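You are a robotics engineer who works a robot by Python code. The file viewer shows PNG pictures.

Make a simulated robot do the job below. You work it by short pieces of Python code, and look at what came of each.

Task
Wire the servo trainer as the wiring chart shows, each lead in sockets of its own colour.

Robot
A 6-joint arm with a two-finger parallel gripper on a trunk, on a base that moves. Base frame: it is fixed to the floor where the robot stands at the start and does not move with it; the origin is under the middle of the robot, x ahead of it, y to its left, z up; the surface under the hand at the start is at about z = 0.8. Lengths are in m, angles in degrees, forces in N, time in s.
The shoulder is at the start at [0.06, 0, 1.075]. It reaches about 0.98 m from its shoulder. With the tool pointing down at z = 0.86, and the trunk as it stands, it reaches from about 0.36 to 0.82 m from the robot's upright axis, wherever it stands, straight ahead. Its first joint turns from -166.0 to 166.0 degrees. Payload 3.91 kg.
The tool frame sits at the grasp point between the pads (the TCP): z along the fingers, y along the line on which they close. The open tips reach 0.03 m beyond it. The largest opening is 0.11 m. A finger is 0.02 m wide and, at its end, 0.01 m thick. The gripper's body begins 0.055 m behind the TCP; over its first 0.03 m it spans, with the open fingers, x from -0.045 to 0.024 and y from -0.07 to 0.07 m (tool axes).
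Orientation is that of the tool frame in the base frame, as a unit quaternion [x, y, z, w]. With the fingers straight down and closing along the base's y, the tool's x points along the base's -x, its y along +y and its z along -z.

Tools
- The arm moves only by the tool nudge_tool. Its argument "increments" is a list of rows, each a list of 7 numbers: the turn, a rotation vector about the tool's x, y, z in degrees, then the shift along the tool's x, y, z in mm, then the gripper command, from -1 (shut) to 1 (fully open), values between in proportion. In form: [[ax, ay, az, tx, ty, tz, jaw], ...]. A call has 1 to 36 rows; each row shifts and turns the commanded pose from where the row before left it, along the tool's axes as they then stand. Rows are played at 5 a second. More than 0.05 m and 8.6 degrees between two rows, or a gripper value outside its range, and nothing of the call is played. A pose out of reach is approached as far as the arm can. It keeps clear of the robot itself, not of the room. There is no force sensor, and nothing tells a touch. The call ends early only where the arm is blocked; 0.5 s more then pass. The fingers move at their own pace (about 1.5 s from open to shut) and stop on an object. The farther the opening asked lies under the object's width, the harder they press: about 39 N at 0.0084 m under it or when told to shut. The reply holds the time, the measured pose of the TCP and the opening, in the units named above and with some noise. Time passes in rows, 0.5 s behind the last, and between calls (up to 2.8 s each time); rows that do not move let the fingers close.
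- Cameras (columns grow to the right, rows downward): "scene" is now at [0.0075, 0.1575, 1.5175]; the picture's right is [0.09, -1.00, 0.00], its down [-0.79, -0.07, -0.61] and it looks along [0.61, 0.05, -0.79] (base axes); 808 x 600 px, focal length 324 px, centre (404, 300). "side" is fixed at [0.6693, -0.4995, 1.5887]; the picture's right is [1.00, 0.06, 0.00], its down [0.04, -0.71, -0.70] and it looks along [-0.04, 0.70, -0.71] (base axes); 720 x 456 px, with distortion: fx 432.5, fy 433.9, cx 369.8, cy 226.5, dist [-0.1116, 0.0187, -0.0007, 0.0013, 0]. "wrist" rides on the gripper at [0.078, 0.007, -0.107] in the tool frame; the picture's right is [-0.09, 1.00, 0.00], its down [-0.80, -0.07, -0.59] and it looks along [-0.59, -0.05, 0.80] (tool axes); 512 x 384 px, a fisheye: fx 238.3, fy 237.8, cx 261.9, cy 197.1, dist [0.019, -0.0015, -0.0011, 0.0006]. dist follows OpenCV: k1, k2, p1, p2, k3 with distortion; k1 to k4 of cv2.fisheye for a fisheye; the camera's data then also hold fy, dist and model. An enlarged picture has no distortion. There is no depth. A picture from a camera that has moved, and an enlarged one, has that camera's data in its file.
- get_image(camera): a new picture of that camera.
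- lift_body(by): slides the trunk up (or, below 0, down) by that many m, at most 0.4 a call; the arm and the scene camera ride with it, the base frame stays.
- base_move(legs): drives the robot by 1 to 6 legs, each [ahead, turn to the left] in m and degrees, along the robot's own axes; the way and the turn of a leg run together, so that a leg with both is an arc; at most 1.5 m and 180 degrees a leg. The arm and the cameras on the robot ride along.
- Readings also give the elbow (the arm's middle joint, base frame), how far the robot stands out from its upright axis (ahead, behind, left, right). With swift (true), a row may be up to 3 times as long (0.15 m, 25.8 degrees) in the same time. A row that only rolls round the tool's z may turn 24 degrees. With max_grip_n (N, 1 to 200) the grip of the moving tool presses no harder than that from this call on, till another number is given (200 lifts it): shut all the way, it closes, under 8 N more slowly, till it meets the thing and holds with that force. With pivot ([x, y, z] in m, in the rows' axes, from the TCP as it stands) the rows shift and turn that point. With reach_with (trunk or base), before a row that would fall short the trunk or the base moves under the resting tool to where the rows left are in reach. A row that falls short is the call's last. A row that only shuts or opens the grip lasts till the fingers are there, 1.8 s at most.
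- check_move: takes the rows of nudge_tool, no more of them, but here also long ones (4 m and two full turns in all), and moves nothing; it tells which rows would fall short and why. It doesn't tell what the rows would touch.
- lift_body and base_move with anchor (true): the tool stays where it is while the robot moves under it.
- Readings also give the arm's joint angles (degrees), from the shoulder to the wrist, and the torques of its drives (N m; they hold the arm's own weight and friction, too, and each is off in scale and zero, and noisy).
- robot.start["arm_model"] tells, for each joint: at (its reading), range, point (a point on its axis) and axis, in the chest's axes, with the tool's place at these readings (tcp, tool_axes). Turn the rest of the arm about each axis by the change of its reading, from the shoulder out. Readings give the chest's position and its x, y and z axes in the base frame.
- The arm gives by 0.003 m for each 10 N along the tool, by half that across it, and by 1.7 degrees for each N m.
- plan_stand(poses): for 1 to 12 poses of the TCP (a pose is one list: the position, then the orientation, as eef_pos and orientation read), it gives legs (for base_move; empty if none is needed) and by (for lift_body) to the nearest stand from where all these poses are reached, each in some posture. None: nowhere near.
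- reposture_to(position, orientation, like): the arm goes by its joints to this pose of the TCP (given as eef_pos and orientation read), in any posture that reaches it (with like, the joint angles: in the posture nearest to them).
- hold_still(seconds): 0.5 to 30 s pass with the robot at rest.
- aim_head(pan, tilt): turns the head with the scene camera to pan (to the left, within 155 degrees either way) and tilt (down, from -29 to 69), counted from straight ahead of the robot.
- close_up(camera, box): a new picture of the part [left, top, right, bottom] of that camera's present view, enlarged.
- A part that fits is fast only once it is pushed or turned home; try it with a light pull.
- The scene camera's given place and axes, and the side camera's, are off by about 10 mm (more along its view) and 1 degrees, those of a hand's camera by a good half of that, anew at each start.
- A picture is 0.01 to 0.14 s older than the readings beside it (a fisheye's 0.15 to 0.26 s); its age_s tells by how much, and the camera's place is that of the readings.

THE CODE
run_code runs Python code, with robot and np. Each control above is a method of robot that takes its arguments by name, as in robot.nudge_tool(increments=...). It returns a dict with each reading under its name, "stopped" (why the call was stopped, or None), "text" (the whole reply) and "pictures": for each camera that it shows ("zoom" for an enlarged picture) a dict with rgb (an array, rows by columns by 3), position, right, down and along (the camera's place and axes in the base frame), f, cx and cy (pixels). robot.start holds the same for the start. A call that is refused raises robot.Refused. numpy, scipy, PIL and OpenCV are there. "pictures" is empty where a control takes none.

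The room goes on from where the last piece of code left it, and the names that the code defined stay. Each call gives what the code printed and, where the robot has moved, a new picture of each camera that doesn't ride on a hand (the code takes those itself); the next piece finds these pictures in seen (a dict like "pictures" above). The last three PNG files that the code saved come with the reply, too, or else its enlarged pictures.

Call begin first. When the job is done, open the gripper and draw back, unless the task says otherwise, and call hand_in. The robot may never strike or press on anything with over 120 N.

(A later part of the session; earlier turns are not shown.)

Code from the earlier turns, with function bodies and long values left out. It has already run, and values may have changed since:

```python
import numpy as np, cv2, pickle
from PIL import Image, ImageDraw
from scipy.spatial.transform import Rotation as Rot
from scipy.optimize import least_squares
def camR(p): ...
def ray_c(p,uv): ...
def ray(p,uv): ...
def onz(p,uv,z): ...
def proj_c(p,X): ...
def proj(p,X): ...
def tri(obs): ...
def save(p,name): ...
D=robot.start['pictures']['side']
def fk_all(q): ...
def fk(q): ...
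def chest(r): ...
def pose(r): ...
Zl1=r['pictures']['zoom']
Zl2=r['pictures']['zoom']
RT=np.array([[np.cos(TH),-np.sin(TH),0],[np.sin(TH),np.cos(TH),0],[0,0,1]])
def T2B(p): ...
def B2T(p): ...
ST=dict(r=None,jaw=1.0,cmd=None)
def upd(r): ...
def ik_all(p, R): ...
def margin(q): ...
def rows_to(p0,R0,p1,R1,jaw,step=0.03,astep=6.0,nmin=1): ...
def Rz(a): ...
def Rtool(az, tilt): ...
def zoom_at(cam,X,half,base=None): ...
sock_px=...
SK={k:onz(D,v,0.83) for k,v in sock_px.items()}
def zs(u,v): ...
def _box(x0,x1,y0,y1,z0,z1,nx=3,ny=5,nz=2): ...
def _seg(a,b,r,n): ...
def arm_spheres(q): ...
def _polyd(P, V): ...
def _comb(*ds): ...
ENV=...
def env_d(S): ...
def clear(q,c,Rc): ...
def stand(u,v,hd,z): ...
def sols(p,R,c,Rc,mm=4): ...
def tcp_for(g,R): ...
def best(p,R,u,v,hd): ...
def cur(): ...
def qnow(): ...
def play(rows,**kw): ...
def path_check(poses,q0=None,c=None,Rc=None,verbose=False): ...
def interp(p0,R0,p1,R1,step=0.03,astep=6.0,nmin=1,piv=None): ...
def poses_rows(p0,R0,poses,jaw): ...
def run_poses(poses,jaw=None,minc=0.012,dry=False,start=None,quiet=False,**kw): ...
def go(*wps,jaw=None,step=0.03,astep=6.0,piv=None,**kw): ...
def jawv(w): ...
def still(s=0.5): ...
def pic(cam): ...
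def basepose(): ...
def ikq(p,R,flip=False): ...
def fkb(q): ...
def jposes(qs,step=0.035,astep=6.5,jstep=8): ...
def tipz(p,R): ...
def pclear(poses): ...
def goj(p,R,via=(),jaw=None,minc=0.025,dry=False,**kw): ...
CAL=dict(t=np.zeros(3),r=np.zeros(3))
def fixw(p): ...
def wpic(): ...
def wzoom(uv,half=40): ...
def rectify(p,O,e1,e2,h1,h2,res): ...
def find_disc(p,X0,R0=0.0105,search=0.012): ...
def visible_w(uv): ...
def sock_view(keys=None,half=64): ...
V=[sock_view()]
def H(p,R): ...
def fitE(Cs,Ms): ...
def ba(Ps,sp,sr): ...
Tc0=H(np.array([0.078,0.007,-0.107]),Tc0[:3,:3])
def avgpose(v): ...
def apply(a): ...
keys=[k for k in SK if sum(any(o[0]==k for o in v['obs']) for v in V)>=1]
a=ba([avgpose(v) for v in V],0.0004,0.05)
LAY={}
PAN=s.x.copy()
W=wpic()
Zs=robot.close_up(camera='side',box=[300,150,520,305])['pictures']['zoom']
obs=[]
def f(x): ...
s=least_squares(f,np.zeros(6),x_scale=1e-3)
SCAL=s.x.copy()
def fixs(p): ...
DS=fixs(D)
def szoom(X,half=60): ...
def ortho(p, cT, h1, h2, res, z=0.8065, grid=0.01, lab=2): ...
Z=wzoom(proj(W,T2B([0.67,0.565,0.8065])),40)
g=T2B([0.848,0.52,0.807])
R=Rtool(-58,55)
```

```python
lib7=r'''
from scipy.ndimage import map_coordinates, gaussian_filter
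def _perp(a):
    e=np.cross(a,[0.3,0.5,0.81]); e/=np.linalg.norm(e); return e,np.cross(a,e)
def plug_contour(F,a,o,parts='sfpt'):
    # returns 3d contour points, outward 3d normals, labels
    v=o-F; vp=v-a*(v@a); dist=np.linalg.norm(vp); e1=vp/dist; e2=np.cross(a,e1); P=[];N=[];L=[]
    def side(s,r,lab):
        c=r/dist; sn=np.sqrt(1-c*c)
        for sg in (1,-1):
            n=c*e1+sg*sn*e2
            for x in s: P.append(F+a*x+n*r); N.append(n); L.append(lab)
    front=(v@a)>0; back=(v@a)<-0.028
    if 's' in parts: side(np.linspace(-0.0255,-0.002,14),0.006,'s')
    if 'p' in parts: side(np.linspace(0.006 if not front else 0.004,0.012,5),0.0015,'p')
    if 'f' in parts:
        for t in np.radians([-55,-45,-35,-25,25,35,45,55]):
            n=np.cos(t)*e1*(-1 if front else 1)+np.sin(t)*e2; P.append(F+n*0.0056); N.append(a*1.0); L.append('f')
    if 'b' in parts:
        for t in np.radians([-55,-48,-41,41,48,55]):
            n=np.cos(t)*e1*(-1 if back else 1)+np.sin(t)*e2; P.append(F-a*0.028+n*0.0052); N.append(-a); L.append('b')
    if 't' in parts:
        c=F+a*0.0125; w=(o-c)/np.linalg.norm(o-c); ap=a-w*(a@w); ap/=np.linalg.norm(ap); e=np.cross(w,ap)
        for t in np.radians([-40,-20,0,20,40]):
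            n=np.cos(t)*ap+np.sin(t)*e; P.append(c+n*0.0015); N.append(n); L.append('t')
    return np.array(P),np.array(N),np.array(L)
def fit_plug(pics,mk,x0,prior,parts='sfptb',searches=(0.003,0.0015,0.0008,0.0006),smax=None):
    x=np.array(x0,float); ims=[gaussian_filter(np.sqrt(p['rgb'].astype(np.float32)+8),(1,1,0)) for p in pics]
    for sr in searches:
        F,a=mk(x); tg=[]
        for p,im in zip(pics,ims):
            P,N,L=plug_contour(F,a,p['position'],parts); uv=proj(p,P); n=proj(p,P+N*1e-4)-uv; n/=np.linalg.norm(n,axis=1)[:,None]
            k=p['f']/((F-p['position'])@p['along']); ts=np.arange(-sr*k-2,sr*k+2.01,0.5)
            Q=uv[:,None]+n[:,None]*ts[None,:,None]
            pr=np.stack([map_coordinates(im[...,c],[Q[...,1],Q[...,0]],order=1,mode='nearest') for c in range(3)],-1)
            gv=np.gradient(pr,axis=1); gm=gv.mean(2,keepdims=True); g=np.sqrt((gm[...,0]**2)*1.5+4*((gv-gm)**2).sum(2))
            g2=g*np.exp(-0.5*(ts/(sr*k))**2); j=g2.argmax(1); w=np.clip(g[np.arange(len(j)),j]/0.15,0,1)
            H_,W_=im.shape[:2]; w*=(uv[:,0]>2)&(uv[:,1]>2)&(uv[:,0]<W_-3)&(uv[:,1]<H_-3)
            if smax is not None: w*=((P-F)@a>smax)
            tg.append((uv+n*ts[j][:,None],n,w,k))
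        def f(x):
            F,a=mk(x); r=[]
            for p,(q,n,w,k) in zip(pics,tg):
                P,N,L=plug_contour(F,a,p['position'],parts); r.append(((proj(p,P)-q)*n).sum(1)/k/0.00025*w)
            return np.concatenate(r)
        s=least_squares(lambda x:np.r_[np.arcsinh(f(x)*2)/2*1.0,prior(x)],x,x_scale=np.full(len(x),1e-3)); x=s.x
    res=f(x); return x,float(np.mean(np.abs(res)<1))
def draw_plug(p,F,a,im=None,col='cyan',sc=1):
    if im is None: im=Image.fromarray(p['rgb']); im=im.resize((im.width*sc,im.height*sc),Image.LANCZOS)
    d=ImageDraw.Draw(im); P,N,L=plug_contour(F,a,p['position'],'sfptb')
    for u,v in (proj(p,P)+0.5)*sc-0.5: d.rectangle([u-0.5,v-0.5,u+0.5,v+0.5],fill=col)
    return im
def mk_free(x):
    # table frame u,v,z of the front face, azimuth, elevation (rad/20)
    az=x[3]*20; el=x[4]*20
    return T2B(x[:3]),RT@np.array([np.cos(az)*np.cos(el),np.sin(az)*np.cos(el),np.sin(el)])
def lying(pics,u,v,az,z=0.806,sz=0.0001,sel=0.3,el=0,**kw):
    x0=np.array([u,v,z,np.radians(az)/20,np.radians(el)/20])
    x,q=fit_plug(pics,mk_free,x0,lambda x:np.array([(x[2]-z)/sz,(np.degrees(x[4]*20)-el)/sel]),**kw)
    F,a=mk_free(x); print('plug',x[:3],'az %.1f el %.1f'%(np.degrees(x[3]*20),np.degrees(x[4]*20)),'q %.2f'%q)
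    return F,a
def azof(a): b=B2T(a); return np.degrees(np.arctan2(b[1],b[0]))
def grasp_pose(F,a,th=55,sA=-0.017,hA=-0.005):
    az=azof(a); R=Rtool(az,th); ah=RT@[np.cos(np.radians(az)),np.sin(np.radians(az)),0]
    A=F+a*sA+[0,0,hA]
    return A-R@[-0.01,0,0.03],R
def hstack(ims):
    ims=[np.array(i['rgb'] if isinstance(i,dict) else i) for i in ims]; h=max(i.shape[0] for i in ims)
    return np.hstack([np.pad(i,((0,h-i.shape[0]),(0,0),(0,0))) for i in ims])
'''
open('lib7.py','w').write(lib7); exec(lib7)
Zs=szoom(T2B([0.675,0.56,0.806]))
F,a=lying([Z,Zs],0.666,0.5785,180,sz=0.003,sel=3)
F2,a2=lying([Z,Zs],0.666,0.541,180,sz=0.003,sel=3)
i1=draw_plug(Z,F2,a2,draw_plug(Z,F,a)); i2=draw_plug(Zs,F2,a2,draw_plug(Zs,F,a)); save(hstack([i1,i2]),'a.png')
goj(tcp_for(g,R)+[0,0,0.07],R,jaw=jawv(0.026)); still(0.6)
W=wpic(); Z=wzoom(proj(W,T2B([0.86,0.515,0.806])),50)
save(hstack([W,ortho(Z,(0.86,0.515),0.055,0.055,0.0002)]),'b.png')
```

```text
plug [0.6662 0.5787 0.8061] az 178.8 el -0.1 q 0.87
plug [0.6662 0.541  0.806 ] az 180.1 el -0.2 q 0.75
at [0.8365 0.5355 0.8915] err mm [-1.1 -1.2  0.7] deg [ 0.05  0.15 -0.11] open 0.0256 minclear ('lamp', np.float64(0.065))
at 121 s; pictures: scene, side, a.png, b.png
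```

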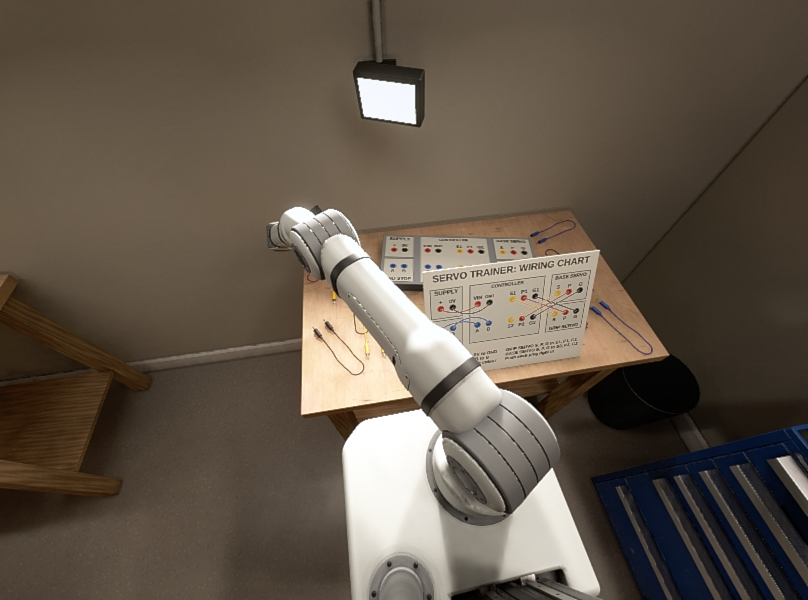

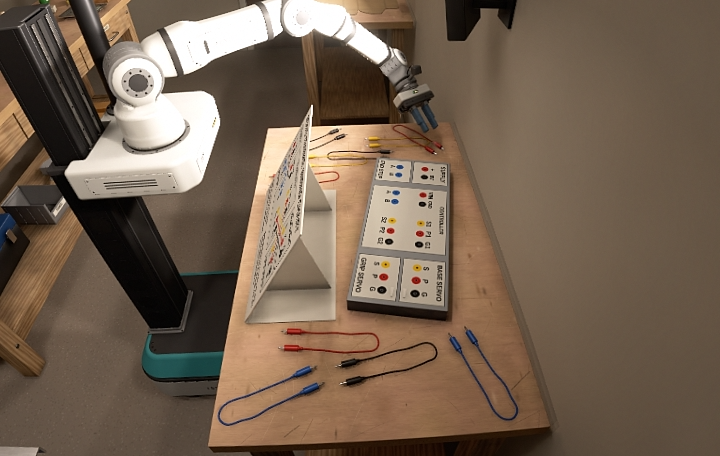

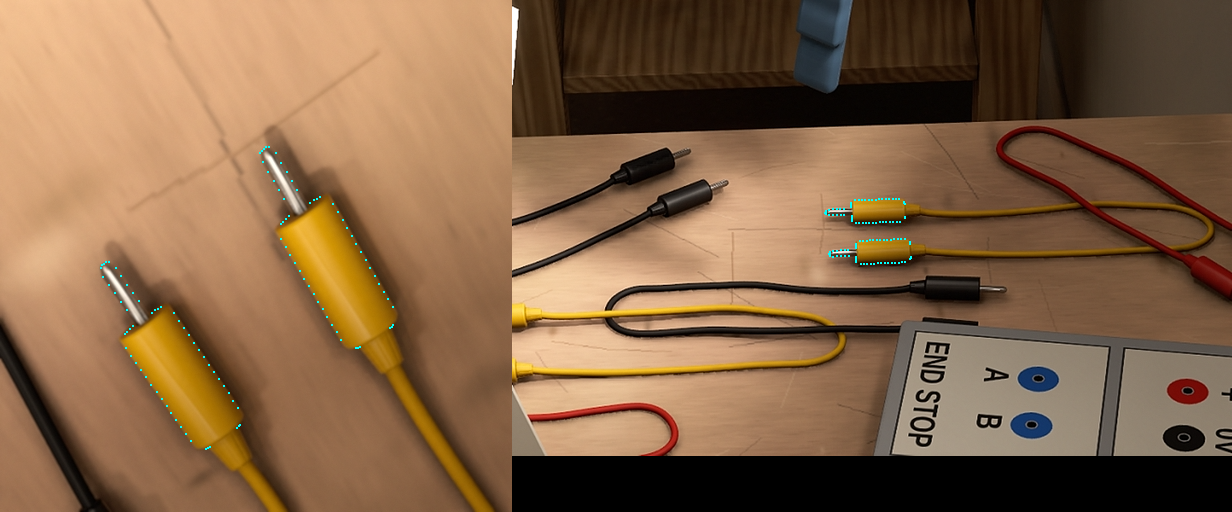

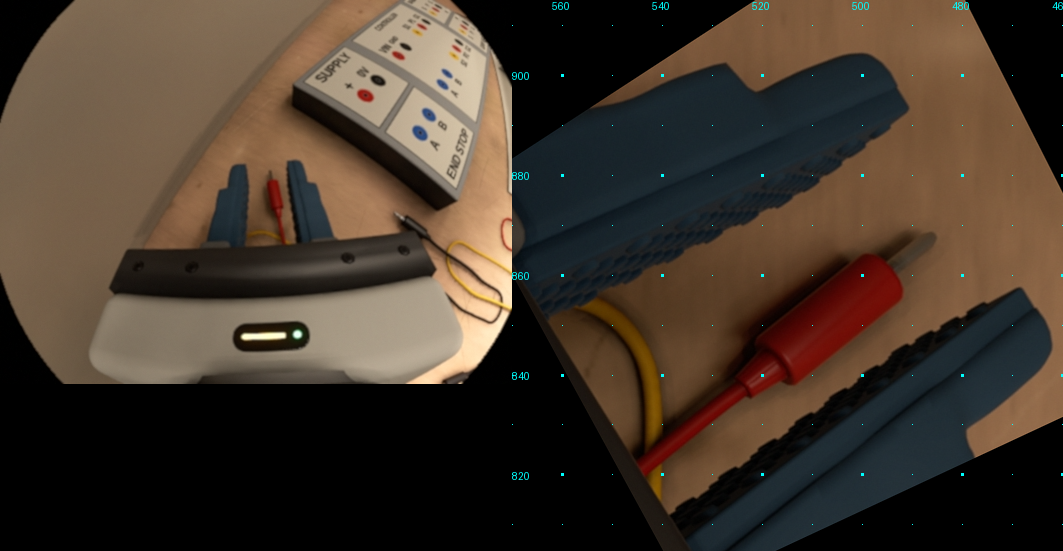

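```python
lib8=r'''
def H(p,R):
    M=np.eye(4); M[:3,:3]=R; M[:3,3]=p; return M
def upd(r):
    if 'eef_pos' in r: ST['r']=r; ST['est']=None
    return r
def cur(): return ST['est'] if ST.get('est') is not None else pose(ST['r'])
def snap(s=0.5):
    if s: still(s)
    p=pic('wrist'); A=H(*pose(ST['r'])); B=H(p['position'],camR(p))@np.linalg.inv(Tc0)
    ST['est']=((A[:3,3]+B[:3,3])/2,Rot.from_matrix([A[:3,:3],B[:3,:3]]).mean().as_matrix())
    return fixw(p)
def fixw(p):
    p=dict(p); p['raw_position']=p['position']; p['rawR']=camR(p)
    T=H(*ST['est'])@Tc0 if ST.get('est') is not None else H(p['position'],camR(p))
    T=T@H(CAL['t'],Rot.from_rotvec(CAL['r']).as_matrix())
    p['position']=T[:3,3]; p['right'],p['down'],p['along']=T[:3,:3].T; p['tool']=cur(); return p
def intool(F,a):
    p,R=cur(); return R.T@(F-p),R.T@a
def wz(X,half=40): return wzoom(proj(wpic(),X),half)
'''
open('lib8.py','w').write(lib8); exec(lib8)
W=snap(0); Z=wz(T2B([0.853,0.503,0.806]),35); Zs=szoom(T2B([0.86,0.5,0.806]))
F,a=lying([Z,Zs],0.860,0.495,-52,sz=0.001,sel=2)
p,R=grasp_pose(F,a)
go((p+[0,0,0.012],R),step=0.015,minc=0.01)
W=snap(); Z=wz(F-a*0.01,40); Zs=szoom(F)
F,a=lying([Z,Zs],*B2T(F)[:2],azof(a),sz=0.001,sel=2); print(intool(F,a))
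save(hstack([draw_plug(Z,F,a),draw_plug(Zs,F,a)]),'a.png')
```

```text
plug [0.8593 0.4949 0.8059] az -51.3 el -1.3 q 0.91
at [0.8366 0.5243 0.8406] err mm [-0.3  1.4  1.9] deg [-0.42  0.19  0.1 ] open 0.0256 minclear ('table', np.float64(0.035))
plug [0.8596 0.494  0.8063] az -51.4 el -0.2 q 0.67
(array([-0.0062,  0.0007,  0.0498]), array([ 0.5688, -0.0059,  0.8225]))
at 123 s; pictures: scene, side, a.png
```

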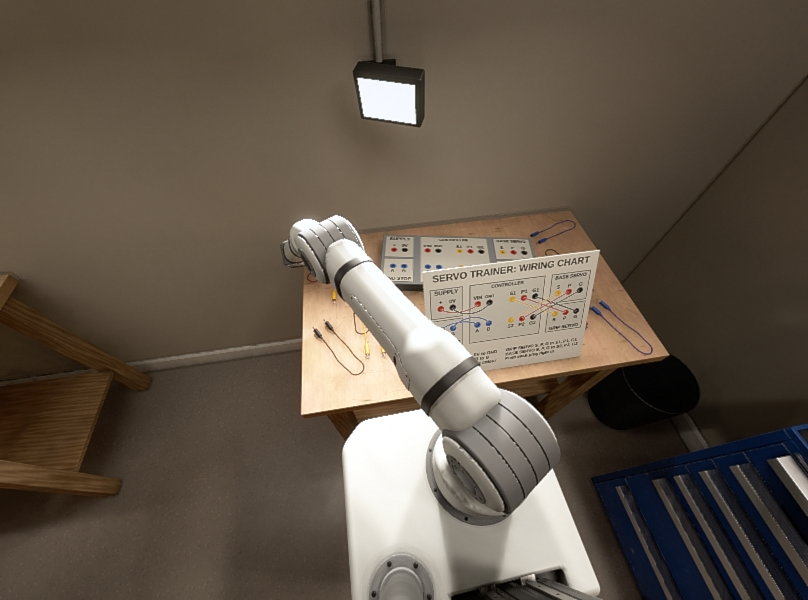

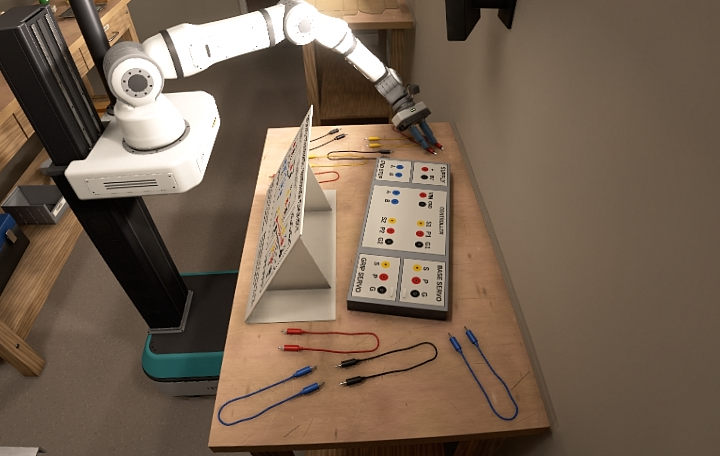

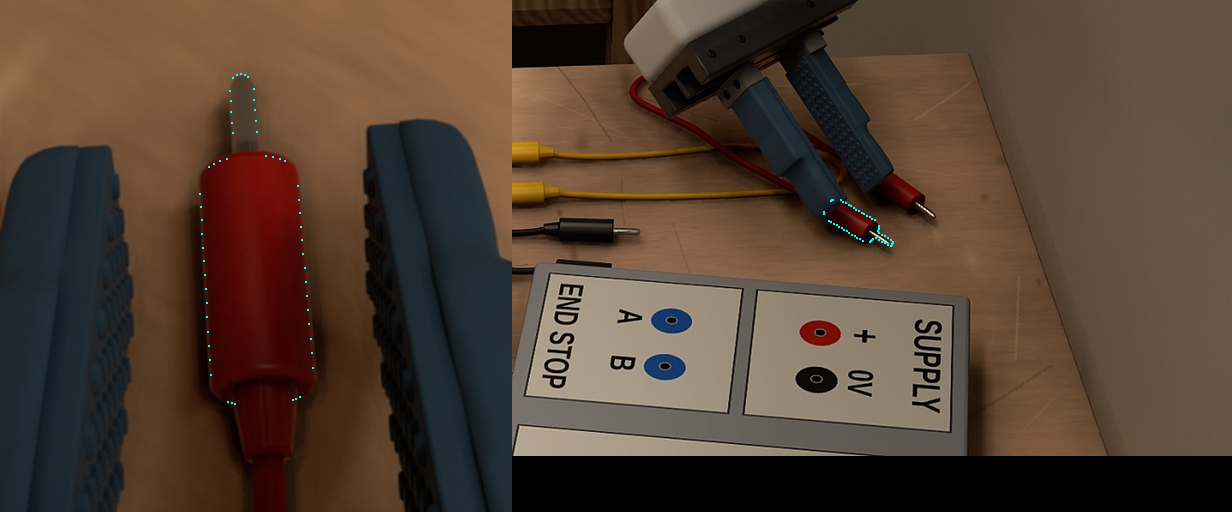

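```python
def grip(j,n=1,**kw): return play([[0,0,0,0,0,0,j]]*n,**kw)
def mk_hand(x):
    th=x[3]*20; ps=x[4]*20
    p,R=cur(); return p+R@x[:3],R@np.array([np.cos(th)*np.cos(ps),np.sin(ps),np.sin(th)*np.cos(ps)])
def inhand(pics,Ft,at,sth=1.5,sh=0.0007,verbose=True,**kw):
    th=np.arctan2(at[2],at[0]); x0=np.r_[Ft,th/20,0]; n=np.array([at[2],0,-at[0]]); G=Ft-at*0.018
    def pr(x):
        aa=np.array([np.cos(x[3]*20),0,np.sin(x[3]*20)])
        return np.array([np.degrees(x[3]*20-th)/sth,((x[:3]-aa*0.018-G)@n)/sh,np.degrees(x[4]*20)/1.0])
    x,q=fit_plug(pics,mk_hand,x0,pr,**kw); F,a=mk_hand(x); Ft,at=intool(F,a)
    if verbose: print('inhand F',(Ft*1000).round(2),'tip',((Ft+at*0.014)*1000).round(2),'th %.1f psi %.1f q %.2f'%(np.degrees(x[3]*20),np.degrees(x[4]*20),q))
    return Ft,at
def held():
    p,R=cur(); return p+R@ST['Ft'],R@ST['at']
p,R=grasp_pose(F,a)
go((p,R),step=0.006,minc=0.01)
W=snap(); print(intool(F,a)); Ft,at=intool(F,a); Ft[1]=0
r=grip(-1); print(r['opening'])
W=snap(); Z1=wz(F-a*0.01,40); Zs=szoom(F)
ST['Ft'],ST['at']=inhand([Z1,Zs],Ft,at); i1=draw_plug(Z1,*held())
p,R=cur(); go((p+[0,0,0.05],R),step=0.012,minc=0.01)
W=snap(); Z2=wz(held()[0]-held()[1]*0.01,40); Zs=szoom(held()[0])
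ST['Ft'],ST['at']=inhand([Z2,Zs],ST['Ft'],ST['at'],sth=5); 
save(hstack([i1,draw_plug(Z2,*held()),draw_plug(Zs,*held())]),'a.png')
```

```text
at [0.8367 0.5207 0.828 ] err mm [-0.6 -1.3  1.2] deg [ 0.15  0.05 -0.24] open 0.0256 minclear ('table', np.float64(0.023))
(array([ 0.0029, -0.0015,  0.0409]), array([0.5685, 0.0036, 0.8227]))
0.0106
inhand F [ 3.46 -0.07 39.61] tip [11.19  0.   51.28] th 56.5 psi 0.3 q 0.73
at [0.8361 0.5193 0.8762] err mm [-0.6 -0.8 -0.2] deg [ 0.04  0.03 -0.07] open 0.0106 minclear ('table', np.float64(0.033))
inhand F [ 3.29  0.43 40.25] tip [10.41  0.23 52.31] th 59.4 psi -0.8 q 0.77
at 129 s; pictures: scene, side, a.png
```

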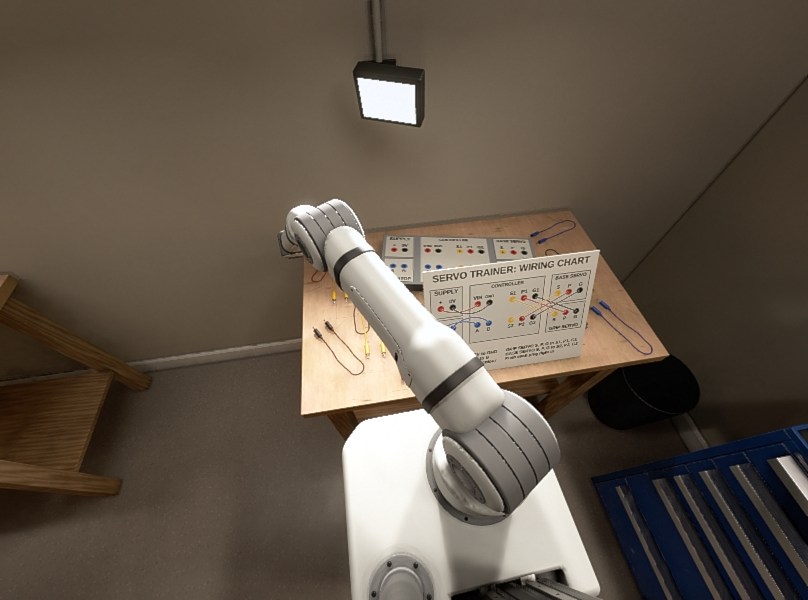

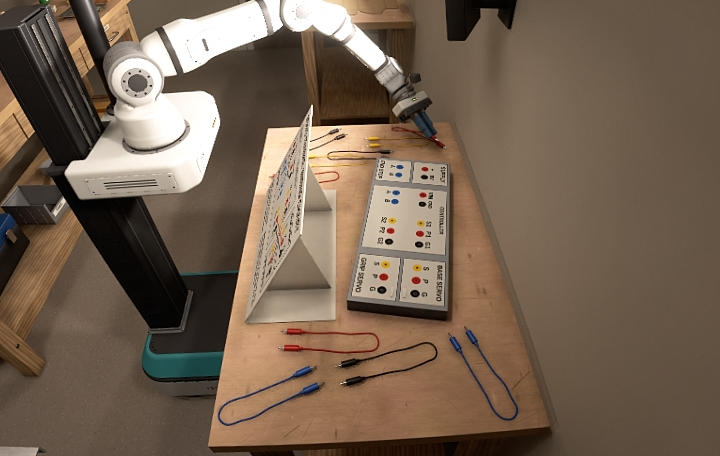

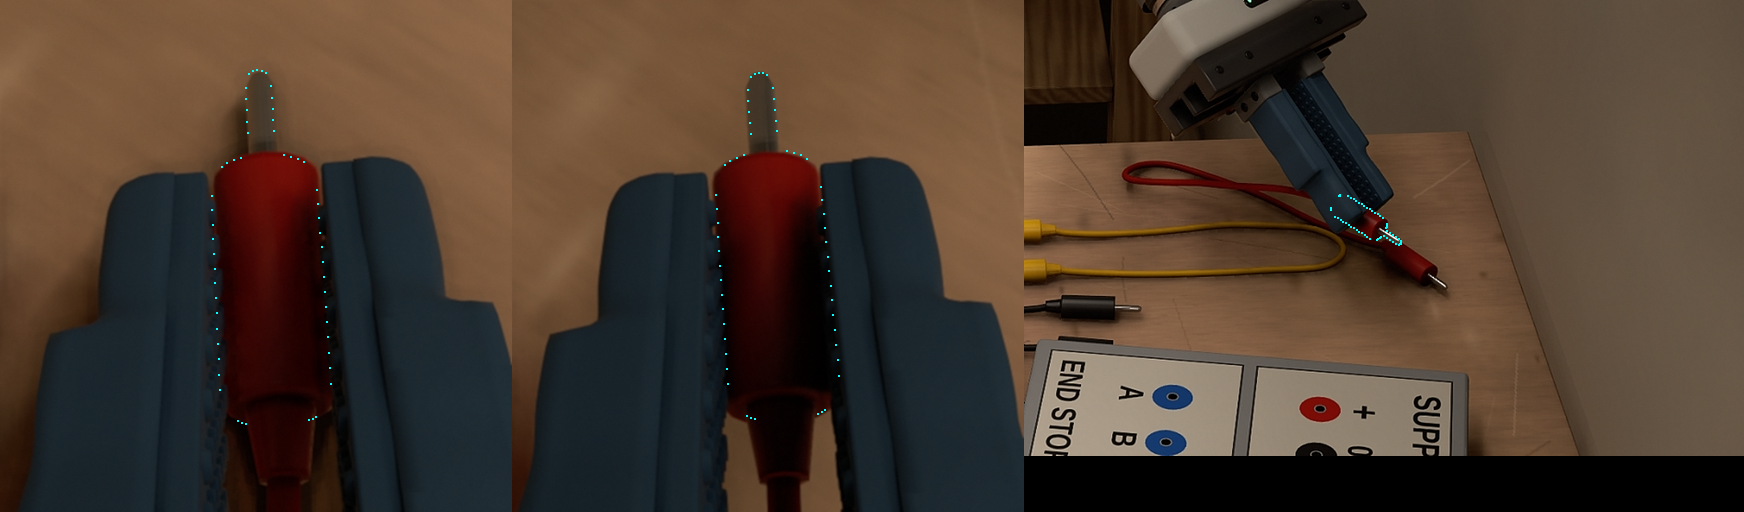

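```python
def ins_pose(X,az,h):
    # tip at X + h up, plug vertical, hand leaning to table azimuth az
    at=ST['at']; th=np.degrees(np.arctan2(at[2],at[0])); R=Rtool(az,th-90)
    v=R@at; c=np.cross(v,[0,0,-1.]); R=Rot.from_rotvec(c*0.5).as_matrix()@R
    return X+[0,0,h]-R@(ST['Ft']+at*0.014),R
ROW=PAN[3]-7.1-90; print(ROW)
p1,R1=ins_pose(T2B([0.83,0.46,0.84]),-75,0.045)
p2,R2=ins_pose(SK['+'],ROW,0.025)
tipT=ST['Ft']+ST['at']*0.014
go((p1,R1),(p2,R2),piv=tipT,dry=True)
go((p1,R1),(p2,R2),piv=tipT,astep=5)
W=snap(); Z2=wz(held()[0]-held()[1]*0.005,45)
save(hstack([W,draw_plug(Z2,*held())]),'a.png')
robot.aim_head(pan=-10,tilt=45); Sc=pic('scene'); Zc=zoom_at('scene',T2B([0.82,0.45,0.84]),70,Sc); save(Zc,'b.png')
```

```text
-101.54560412506802
{'ok': True, 'mm': np.float64(43.8), 'jump': np.float64(8.4), 'cl': {'chart': np.float64(0.127), 'wall': np.float64(0.038), 'lamp': np.float64(-0.003), 'panel': np.float64(0.11), 'table': np.float64(0.085)}, 'q': array([   8. ,   62.5,    0. ,   72.6,   41. ,   50.7, -113.8])}
Traceback (most recent call last):
  File "code27", line 12, in <module>
    go((p1,R1),(p2,R2),piv=tipT,astep=5)
    ~~^^^^^^^^^^^^^^^^^^^^^^^^^^^^^^^^^^
RuntimeError: path {'ok': True, 'mm': np.float64(43.8), 'jump': np.float64(7.0), 'cl': {'chart': np.float64(0.127), 'wall': np.float64(0.038), 'lamp': np.float64(-0.003), 'panel': np.float64(0.109), 'table': np.float64(0.083)}, 'q': array([   8. ,   62.5,    0. ,   72.6,   41. ,   50.7, -113.8])}
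at 129 s; pictures: none, as the robot has not moved
```

```python
Zl=fixs(Zl2)
a1=tri([(Zl1,(527,490)),(Zl,(163,274))]); a2=tri([(Zl1,(574,447)),(Zl,(268,271))]); print(B2T(a1[0]),a1[1],B2T(a2[0]),a2[1])
print(B2T(onz(Zl1,(251,429),a1[0][2])),B2T(onz(Zl,(359,128),a2[0][2])))
print('wall',B2T(onz(DS,[(551,427),(450,121),(209,445),(267,127)],0.8)))
p0,R0=cur()
pa=p0+T2B([-0.06,-0.02,0.0])
p1,R1=ins_pose(T2B([0.78,0.45,0.84]),-90,0.035)
go((pa,R0),(p1,R1),(p2,R2),piv=tipT,dry=True)
```

```text
[0.818  0.3086 1.2253] [0.0013, 0.0013] [0.8518 0.2933 1.2311] [0.001, 0.001]
[0.8842 0.4417 1.2253] [0.9181 0.4274 1.2311]
wall [[ 0.9375 -0.3295  0.8   ]
 [ 0.9482  0.6778  0.8   ]
 [ 0.3313 -0.3214  0.8   ]
 [ 0.3321  0.6847  0.8   ]]
{'ok': True, 'mm': np.float64(44.8), 'jump': np.float64(9.5), 'cl': {'chart': np.float64(0.153), 'wall': np.float64(0.085), 'lamp': np.float64(0.037), 'panel': np.float64(0.08), 'table': np.float64(0.072)}, 'q': array([   8. ,   62.5,    0. ,   72.6,   41. ,   50.7, -113.8])}
at 129 s; pictures: none, as the robot has not moved
```

```python
ENV['wall']=0.95
go((pa,R0),(p1,R1),(p2,R2),piv=tipT,astep=5)
robot.aim_head(pan=-10,tilt=45)
W=snap(); Z2=wz(held()[0]-held()[1]*0.005,45)
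save(hstack([W,draw_plug(Z2,*held())]),'a.png')
Sc=pic('scene'); Zc=zoom_at('scene',T2B([0.82,0.45,0.84]),70,Sc); save(Zc,'b.png')
```

```text
at [0.8092 0.3518 0.9151] err mm [ 1.7 -0.6 -0.2] deg [-0.67 -0.1  -0.09] open 0.0105 minclear ('lamp', np.float64(0.037))
at 137 s; pictures: scene, side, a.png, b.png
```

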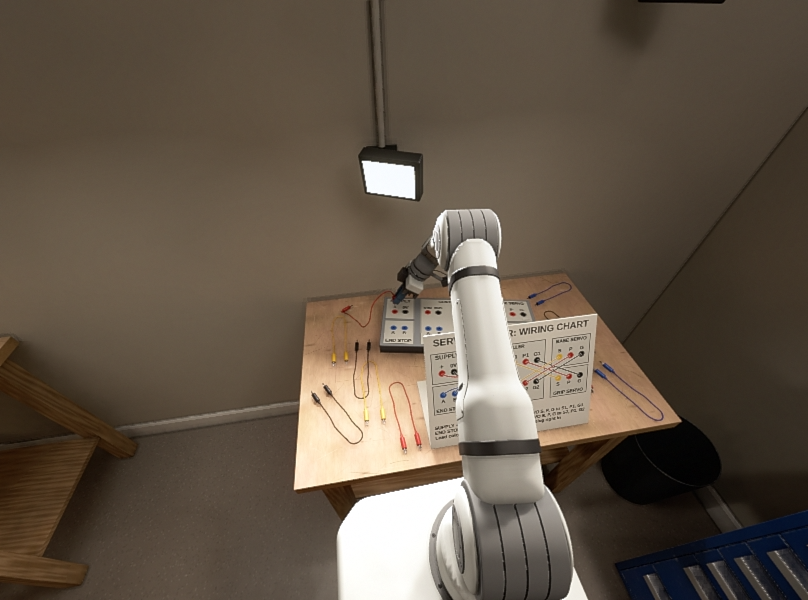

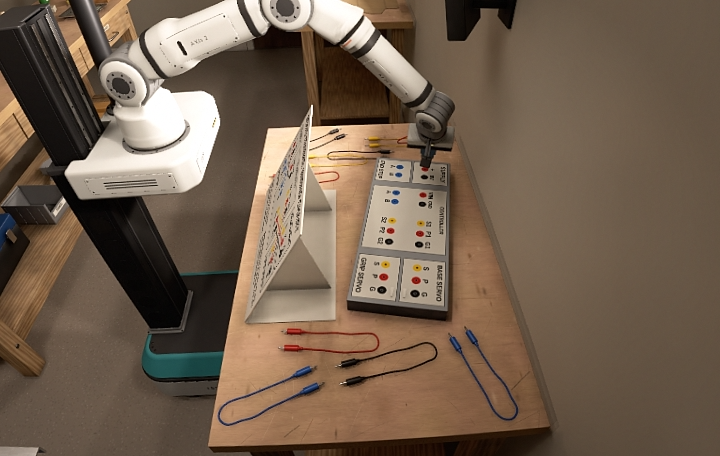

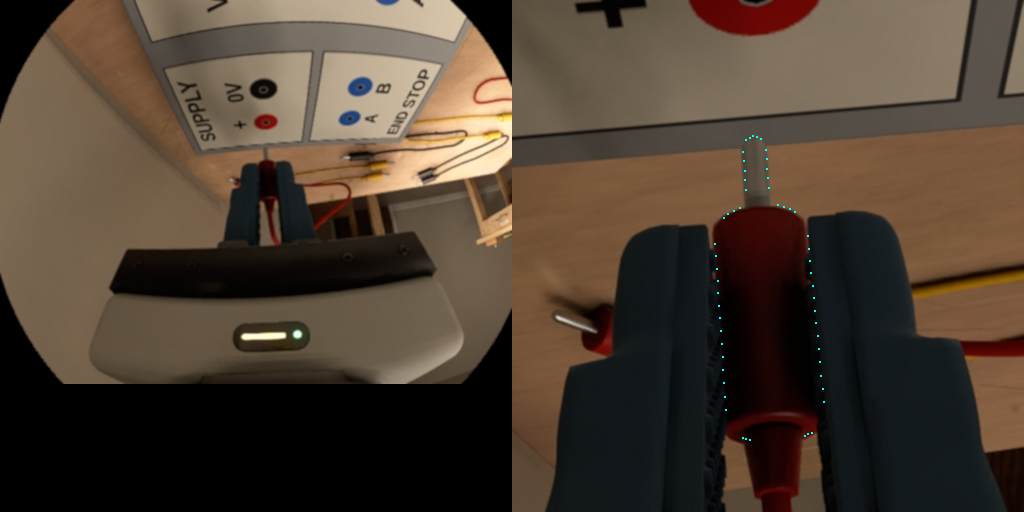

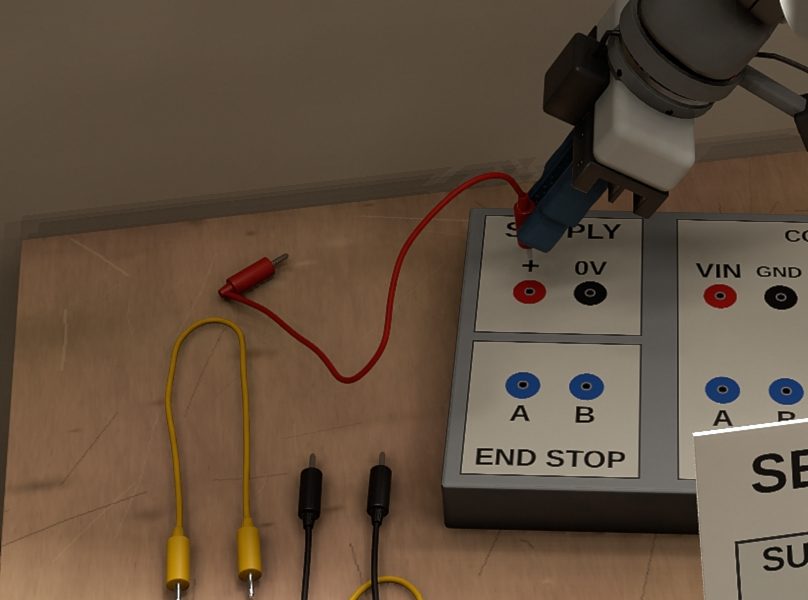

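```python
lib9=r'''
def calib_on_sockets(Z,keys=None,search=0.012,st=0.01,sr=0.017,verbose=True):
    obs=[]; H_,W_=Z['rgb'].shape[:2]
    for k in (keys or SK):
        uv=proj(Z,SK[k]); m=0.012*Z['f']/np.linalg.norm(SK[k]-Z['position'])
        if m<uv[0]<W_-m and m<uv[1]<H_-m and (SK[k]-Z['position'])@Z['along']>0.03:
            Xc,rad,inl=find_disc(Z,SK[k],R0=0.01,search=search)
            if inl>0.75 and abs(rad-0.01)<0.0005: obs.append((k,ray_c(Z,proj(Z,Xc))[0],Xc-SK[k]))
    if obs:
        med=np.median([o[2] for o in obs],0); obs=[o for o in obs if np.linalg.norm(o[2]-med)<0.004]
    if not obs:
        if verbose: print('no sockets')
        return Z,0
    c0=np.mean([SK[o[0]] for o in obs],0)
    def f(x):
        R=Rot.from_rotvec(x[3:]).as_matrix()@camR(Z); o=Z['position']+x[:3]
        y=np.array([R.T@(SK[k]-o) for k,_,_ in obs]); dd=np.linalg.norm(y,axis=1)[:,None]
        return np.r_[((y/dd-np.array([o[1] for o in obs]))*dd/0.00008).ravel(),x[:3]/st,x[3:]/sr]
    s=least_squares(f,np.zeros(6),x_scale=1e-3,loss='soft_l1'); Z=dict(Z)
    R=Rot.from_rotvec(s.x[3:]).as_matrix()@camR(Z); Z['position']=Z['position']+s.x[:3]; Z['right'],Z['down'],Z['along']=R.T
    if verbose: print('cal on',[o[0] for o in obs],'shift mm',(B2T(med)*1000).round(1),'dt',(B2T(s.x[:3])*1000).round(1),'rms %.2f'%s.fun[:-6].std())
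    return Z,len(obs)
CC=dict(t=np.zeros(3),R=np.eye(3))
def fixc(p):
    p=dict(p); R=camR(p); p['raw_position']=p['position']; p['rawR']=R; p['position']=p['position']+R@CC['t']; p['right'],p['down'],p['along']=(R@CC['R']).T; return p
def czoom(X,half=67):
    b=fixc(pic('scene')); u,v=proj(b,X); hv=half*600/808
    u=min(max(u,half),808-half); v=min(max(v,hv),600-hv)
    return fixc(robot.close_up(camera='scene',box=[int(round(u-half)),int(round(v-hv)),int(round(u+half)),int(round(v+hv))])['pictures']['zoom'])
def crop(p,X,half,sc=2):
    u,v=proj(p,X); u=int(round(u))-half; v=int(round(v))-half; q=dict(p)
    im=Image.fromarray(p['rgb']).crop((u,v,u+2*half,v+2*half)).resize((2*half*sc,2*half*sc),Image.LANCZOS)
    q['rgb']=np.array(im); q['f']=p['f']*sc; q['cx']=(p['cx']-u+0.5)*sc-0.5; q['cy']=(p['cy']-v+0.5)*sc-0.5; return q
def bright(im,g=0.6):
    im=np.array(im['rgb'] if isinstance(im,dict) else im); return (255*(im/255.)**g).astype(np.uint8)
'''
open('lib9.py','w').write(lib9); exec(lib9)
Zc=czoom(SK['VIN']); Zc2,n=calib_on_sockets(Zc,search=0.016)
CC['t']=Zc['rawR'].T@(Zc2['position']-Zc['raw_position']); CC['R']=Zc['rawR'].T@camR(Zc2); print(CC['t'],np.degrees(Rot.from_matrix(CC['R']).as_rotvec()))
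Zc,n=calib_on_sockets(czoom(SK['0V']),search=0.006,st=0.001,sr=0.002)
Zw,n=calib_on_sockets(wzoom((290,110),90),search=0.005,st=0.0005,sr=0.001)
print('wrist only'); inhand([Z2],ST['Ft'],ST['at'],sth=6)
print('both'); ST['Ft'],ST['at']=inhand([Z2,Zc],ST['Ft'],ST['at'],sth=6,sh=0.002)
Cc=crop(Zc,held()[0],64,4)
save(hstack([draw_plug(Z2,*held()),draw_plug(Cc,*held())]),'a.png')
```

```text
cal on ['0V', 'EA', 'EB', 'CA', 'CB'] shift mm [4.7 8.7 0. ] dt [-2.1 -6.   7. ] rms 0.50
[ 0.0063 -0.0041 -0.0057] [-0.3298  0.2035  0.4724]
cal on ['0V', 'VIN', 'EA', 'EB', 'CA', 'CB'] shift mm [ 0. -0.  0.] dt [-0.1  0.   0.2] rms 0.46
no sockets
wrist only
inhand F [ 3.65  0.4  39.64] tip [11.12  0.2  51.47] th 57.7 psi -0.8 q 0.88
both
inhand F [ 3.24  0.44 40.46] tip [11.01  0.32 52.11] th 56.3 psi -0.5 q 0.83
at 137 s; pictures: a.png
```

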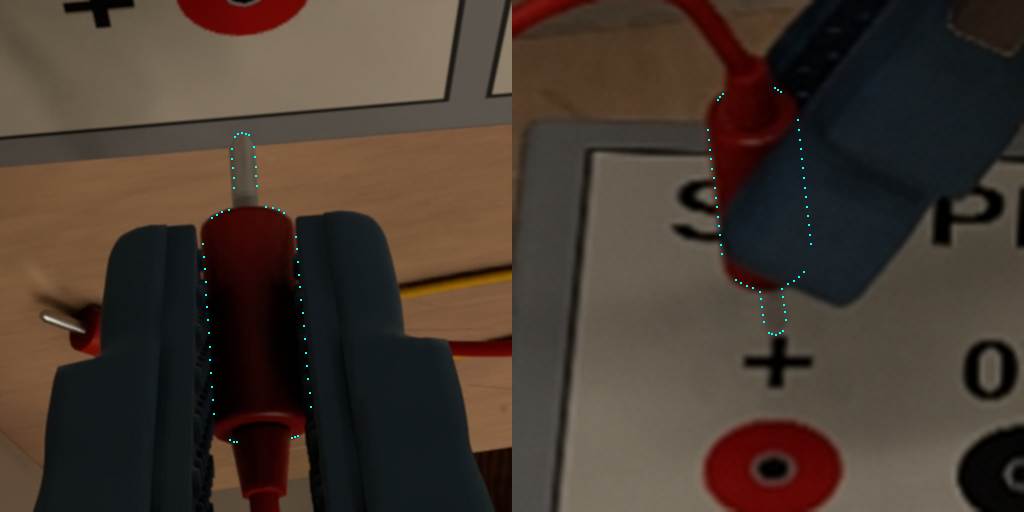

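```python
p2,R2=ins_pose(SK['+'],ROW,0.003)
go((p2,R2),step=0.01,astep=2)
W=snap(); Z=wz(held()[0],45)
for k in ['+','0V']:
    Xc,rad,inl=find_disc(Z,SK[k],R0=0.01,search=0.005); print(k,B2T(Xc-SK[k])*1000,rad,inl)
Zw=wzoom((290,130),90)
for k in ['+','0V','EA','EB']:
    Xc,rad,inl=find_disc(Zw,SK[k],R0=0.01,search=0.005); print(k,B2T(Xc-SK[k])*1000,rad,inl,proj(Zw,SK[k]))
Zc,n=calib_on_sockets(czoom(SK['0V']),search=0.006,st=0.001,sr=0.002)
Ft,at=inhand([Z,Zc],ST['Ft'],ST['at'],sth=3,sh=0.001)
F,a=held(); print('tip-socket',B2T(F+a*0.014-SK['+'])*1000,B2T(a))
def mark(im,p,X,col='yellow',r=0.0023):
    d=ImageDraw.Draw(im)
    for t in np.linspace(0,6.283,16,endpoint=False):
        u,v=proj(p,X+[r*np.cos(t),r*np.sin(t),0]); d.point([u,v],fill=col); d.point([u+1,v],fill=col)
    return im
Cc=crop(Zc,held()[0],64,4)
save(hstack([mark(draw_plug(Z,*held()),Z,SK['+']),mark(draw_plug(Cc,*held()),Cc,SK['+']),Zw]),'a.png')
```

```text
at [0.8063 0.3494 0.8912] err mm [-0.7 -0.9 -1.2] deg [ 0.17 -0.1   0.  ] open 0.0105 minclear ('lamp', np.float64(0.059))
+ [0.3887 0.2889 0.    ] 0.00963022901940997 0.9333333333333333
0V [ 9.1242 -8.654   0.    ] 0.008479984620432876 0.43333333333333335
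+ [0.4363 0.0883 0.    ] 0.009467360192874226 0.9555555555555556 [172.4522 333.0052]
0V [0.4278 0.0086 0.    ] 0.009506690552253045 1.0 [164.6808 259.4542]
EA [0.3124 0.1255 0.    ] 0.009451448282716792 1.0 [390.2644 315.1444]
EB [0.2627 0.0518 0.    ] 0.009517845802946071 1.0 [433.7757 235.7228]
cal on ['0V', 'VIN', 'EA', 'EB', 'CA', 'CB'] shift mm [ 0.1 -0.   0. ] dt [0.  0.1 0.2] rms 0.50
inhand F [ 3.28  0.22 40.34] tip [10.98  0.17 52.03] th 56.7 psi -0.2 q 0.76
tip-socket [-1.1602  0.77    3.0859] [ 0.0067  0.0021 -1.    ]
at 139 s; pictures: scene, side, a.png
```

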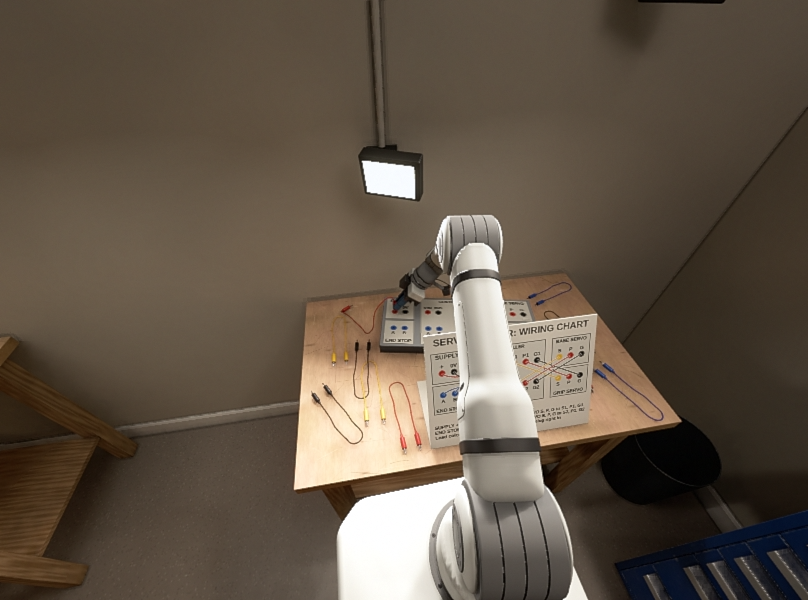

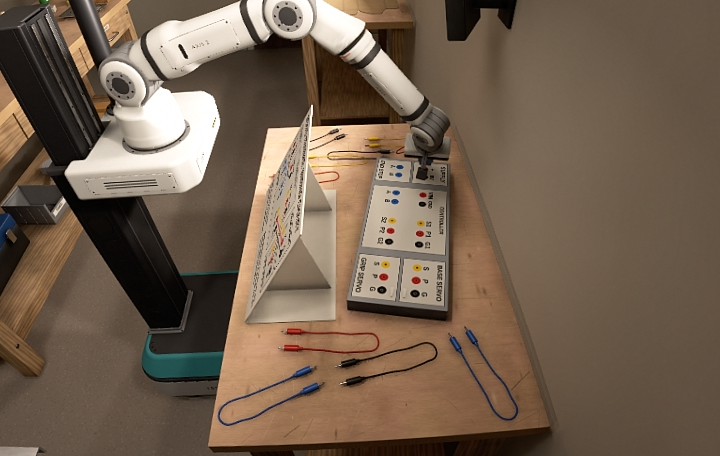

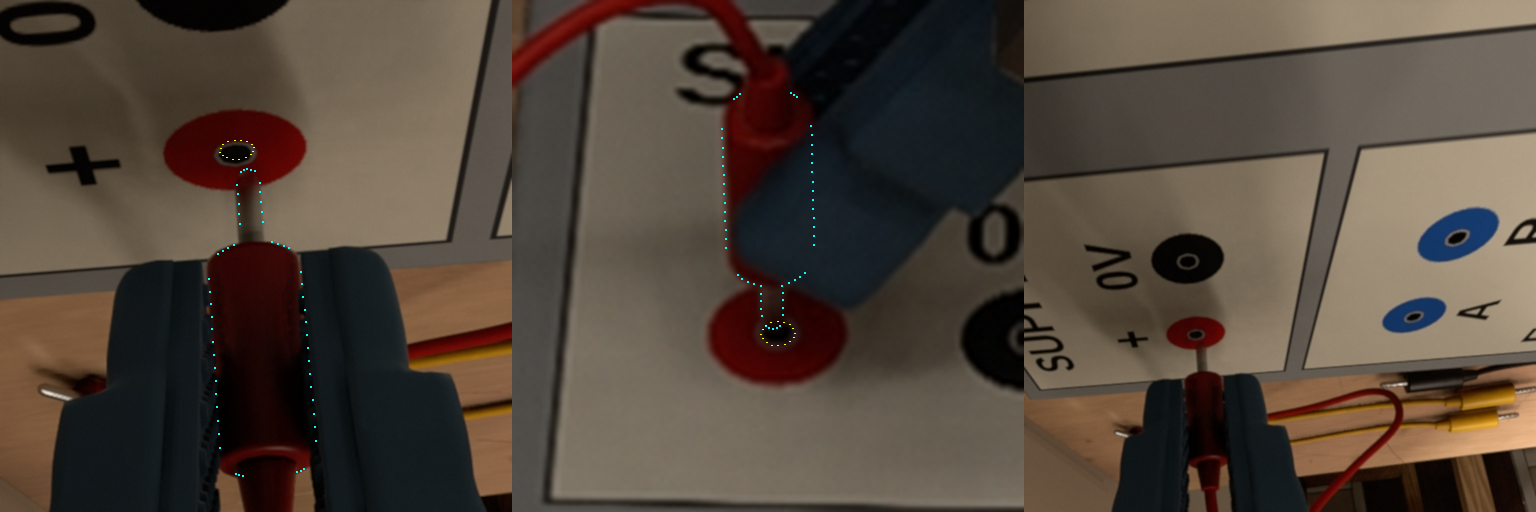

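```python
exec(lib9.replace("R0=0.01,search=search","R0=0.0095,search=search").replace("abs(rad-0.01)<0.0005","abs(rad-0.0095)<0.0006").replace("CC=dict(t=np.zeros(3),R=np.eye(3))",""))
lib10=r'''
def wloc(verbose=False,st=0.0006,sr=0.0012,search=0.005,keys=None):
    # refine the tool pose on the visible sockets
    Z=wzoom((270,105),105); Z2,n=calib_on_sockets(Z,keys=keys,search=search,st=st,sr=sr,verbose=verbose)
    if n:
        T=H(Z2['position'],camR(Z2))@np.linalg.inv(H(Z['position'],camR(Z)))@H(*cur()); ST['est']=(T[:3,3],T[:3,:3])
    return n
def measure(k,cam='scene',sth=3,sh=0.001,show='a.png',smax=None,s=0.5,parts='sfptb',upd_=True):
    snap(s); n=wloc(); Z=wz(held()[0],45); pics=[Z]; m=0
    if cam:
        Zc=czoom(SK[k]) if cam=='scene' else szoom(SK[k])
        Zc,m=calib_on_sockets(Zc,search=0.006,st=0.001,sr=0.002,verbose=False); pics.append(Zc)
    Ft,at=inhand(pics,ST['Ft'],ST['at'],sth=sth,sh=sh,smax=smax,parts=parts)
    if upd_: ST['Ft'],ST['at']=Ft,at
    F,a=held(); e=F+a*0.014-SK[k]; print('  tip-socket mm',(B2T(e)*1000).round(2),'lean deg',np.degrees(B2T(a)[:2]).round(1),'n',n,m)
    ims=[mark(draw_plug(Z,F,a),Z,SK[k])]
    if cam:
        Cc=crop(Zc,F,64 if cam=='scene' else 85,4 if cam=='scene' else 3); ims.append(mark(draw_plug(Cc,F,a),Cc,SK[k]))
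    ST['im']=bright(hstack(ims),0.75)
    if show: save(ST['im'],show)
    return e
def shift(d,step=0.004,**kw):
    p,R=cur(); return go((p+np.array(d,float),R),step=step,quiet=True,minc=kw.pop('minc',0.008),**kw)
'''
open('lib10.py','w').write(lib10); exec(lib10)
e=measure('+',s=0,show=None)
shift([-e[0],-e[1],0.0015-e[2]])
e=measure('+'); 
```

```text
inhand F [ 3.38  0.04 40.14] tip [11.01  0.08 51.87] th 57.0 psi 0.2 q 0.70
  tip-socket mm [-1.34  0.85  3.1 ] lean deg [-0.2  0.9] n 4 8
inhand F [ 3.44  0.31 39.96] tip [11.14  0.15 51.65] th 56.6 psi -0.6 q 0.84
  tip-socket mm [-0.11 -0.57  1.72] lean deg [0.7 0.4] n 4 8
at 140 s; pictures: scene, side, a.png
```

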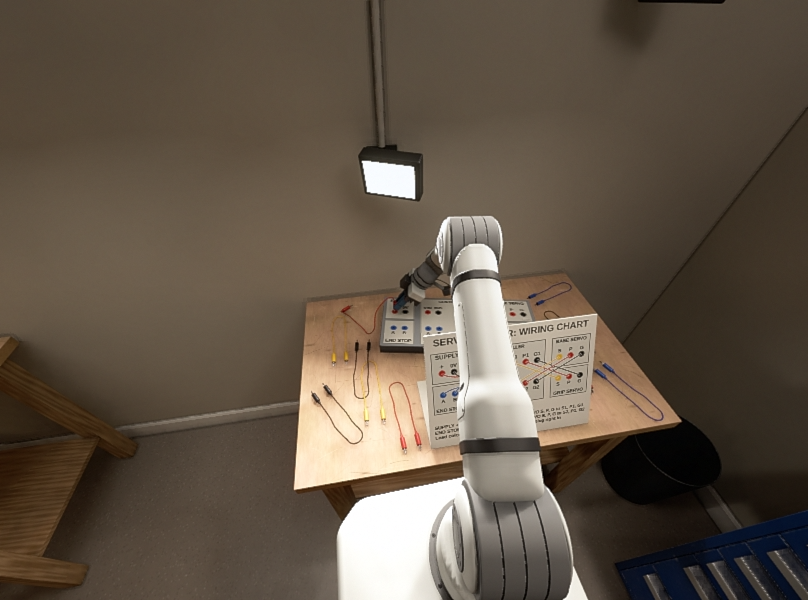

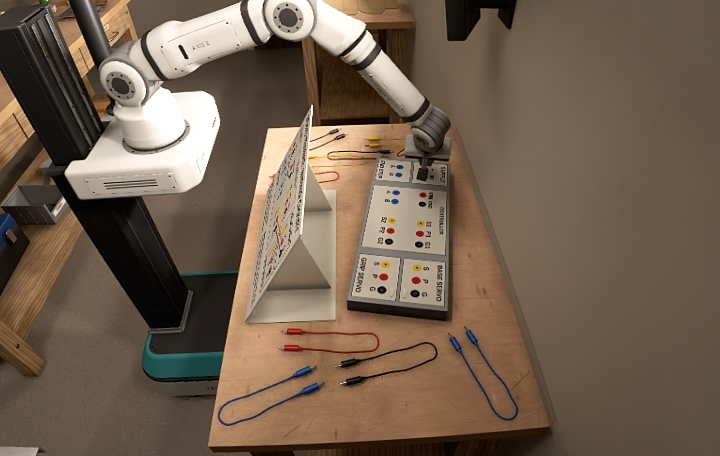

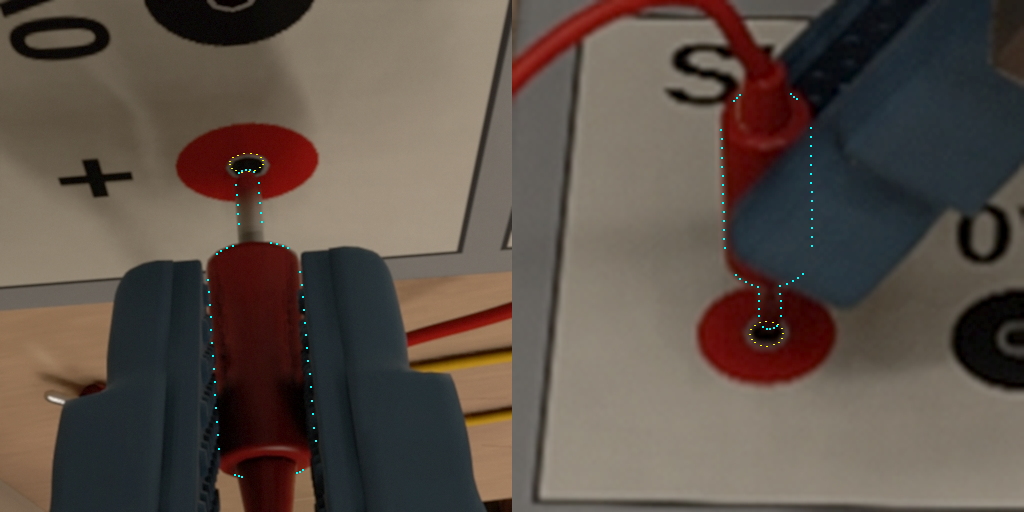

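```python
shift([-e[0],-e[1],0]); shift([0,0,-0.006],step=0.002)
e=measure('+',parts='sfb',show=None); i1=ST['im']; print(ST['r']['joint torques'])
shift([0,0,-0.005],step=0.002)
e=measure('+',parts='sfb',show=None); i2=ST['im']; print(ST['r']['joint torques'])
save(np.vstack([i1,i2]),'a.png')
```

```text
inhand F [ 3.54  0.44 40.1 ] tip [11.44  0.71 51.66] th 55.6 psi 1.1 q 0.69
  tip-socket mm [-0.8  -0.16 -3.02] lean deg [-1.  -0.2] n 5 7
[-1.05, -34.51, -0.29, -2.01, 0.2, 0.66, 0.04]
inhand F [ 3.63  0.35 40.11] tip [11.55  0.61 51.64] th 55.5 psi 1.0 q 0.67
  tip-socket mm [-0.69 -0.26 -7.34] lean deg [-1.  -0.2] n 5 7
[0.01, -33.08, -0.12, -1.63, -0.18, 0.55, 0.04]
at 143 s; pictures: scene, side, a.png
```

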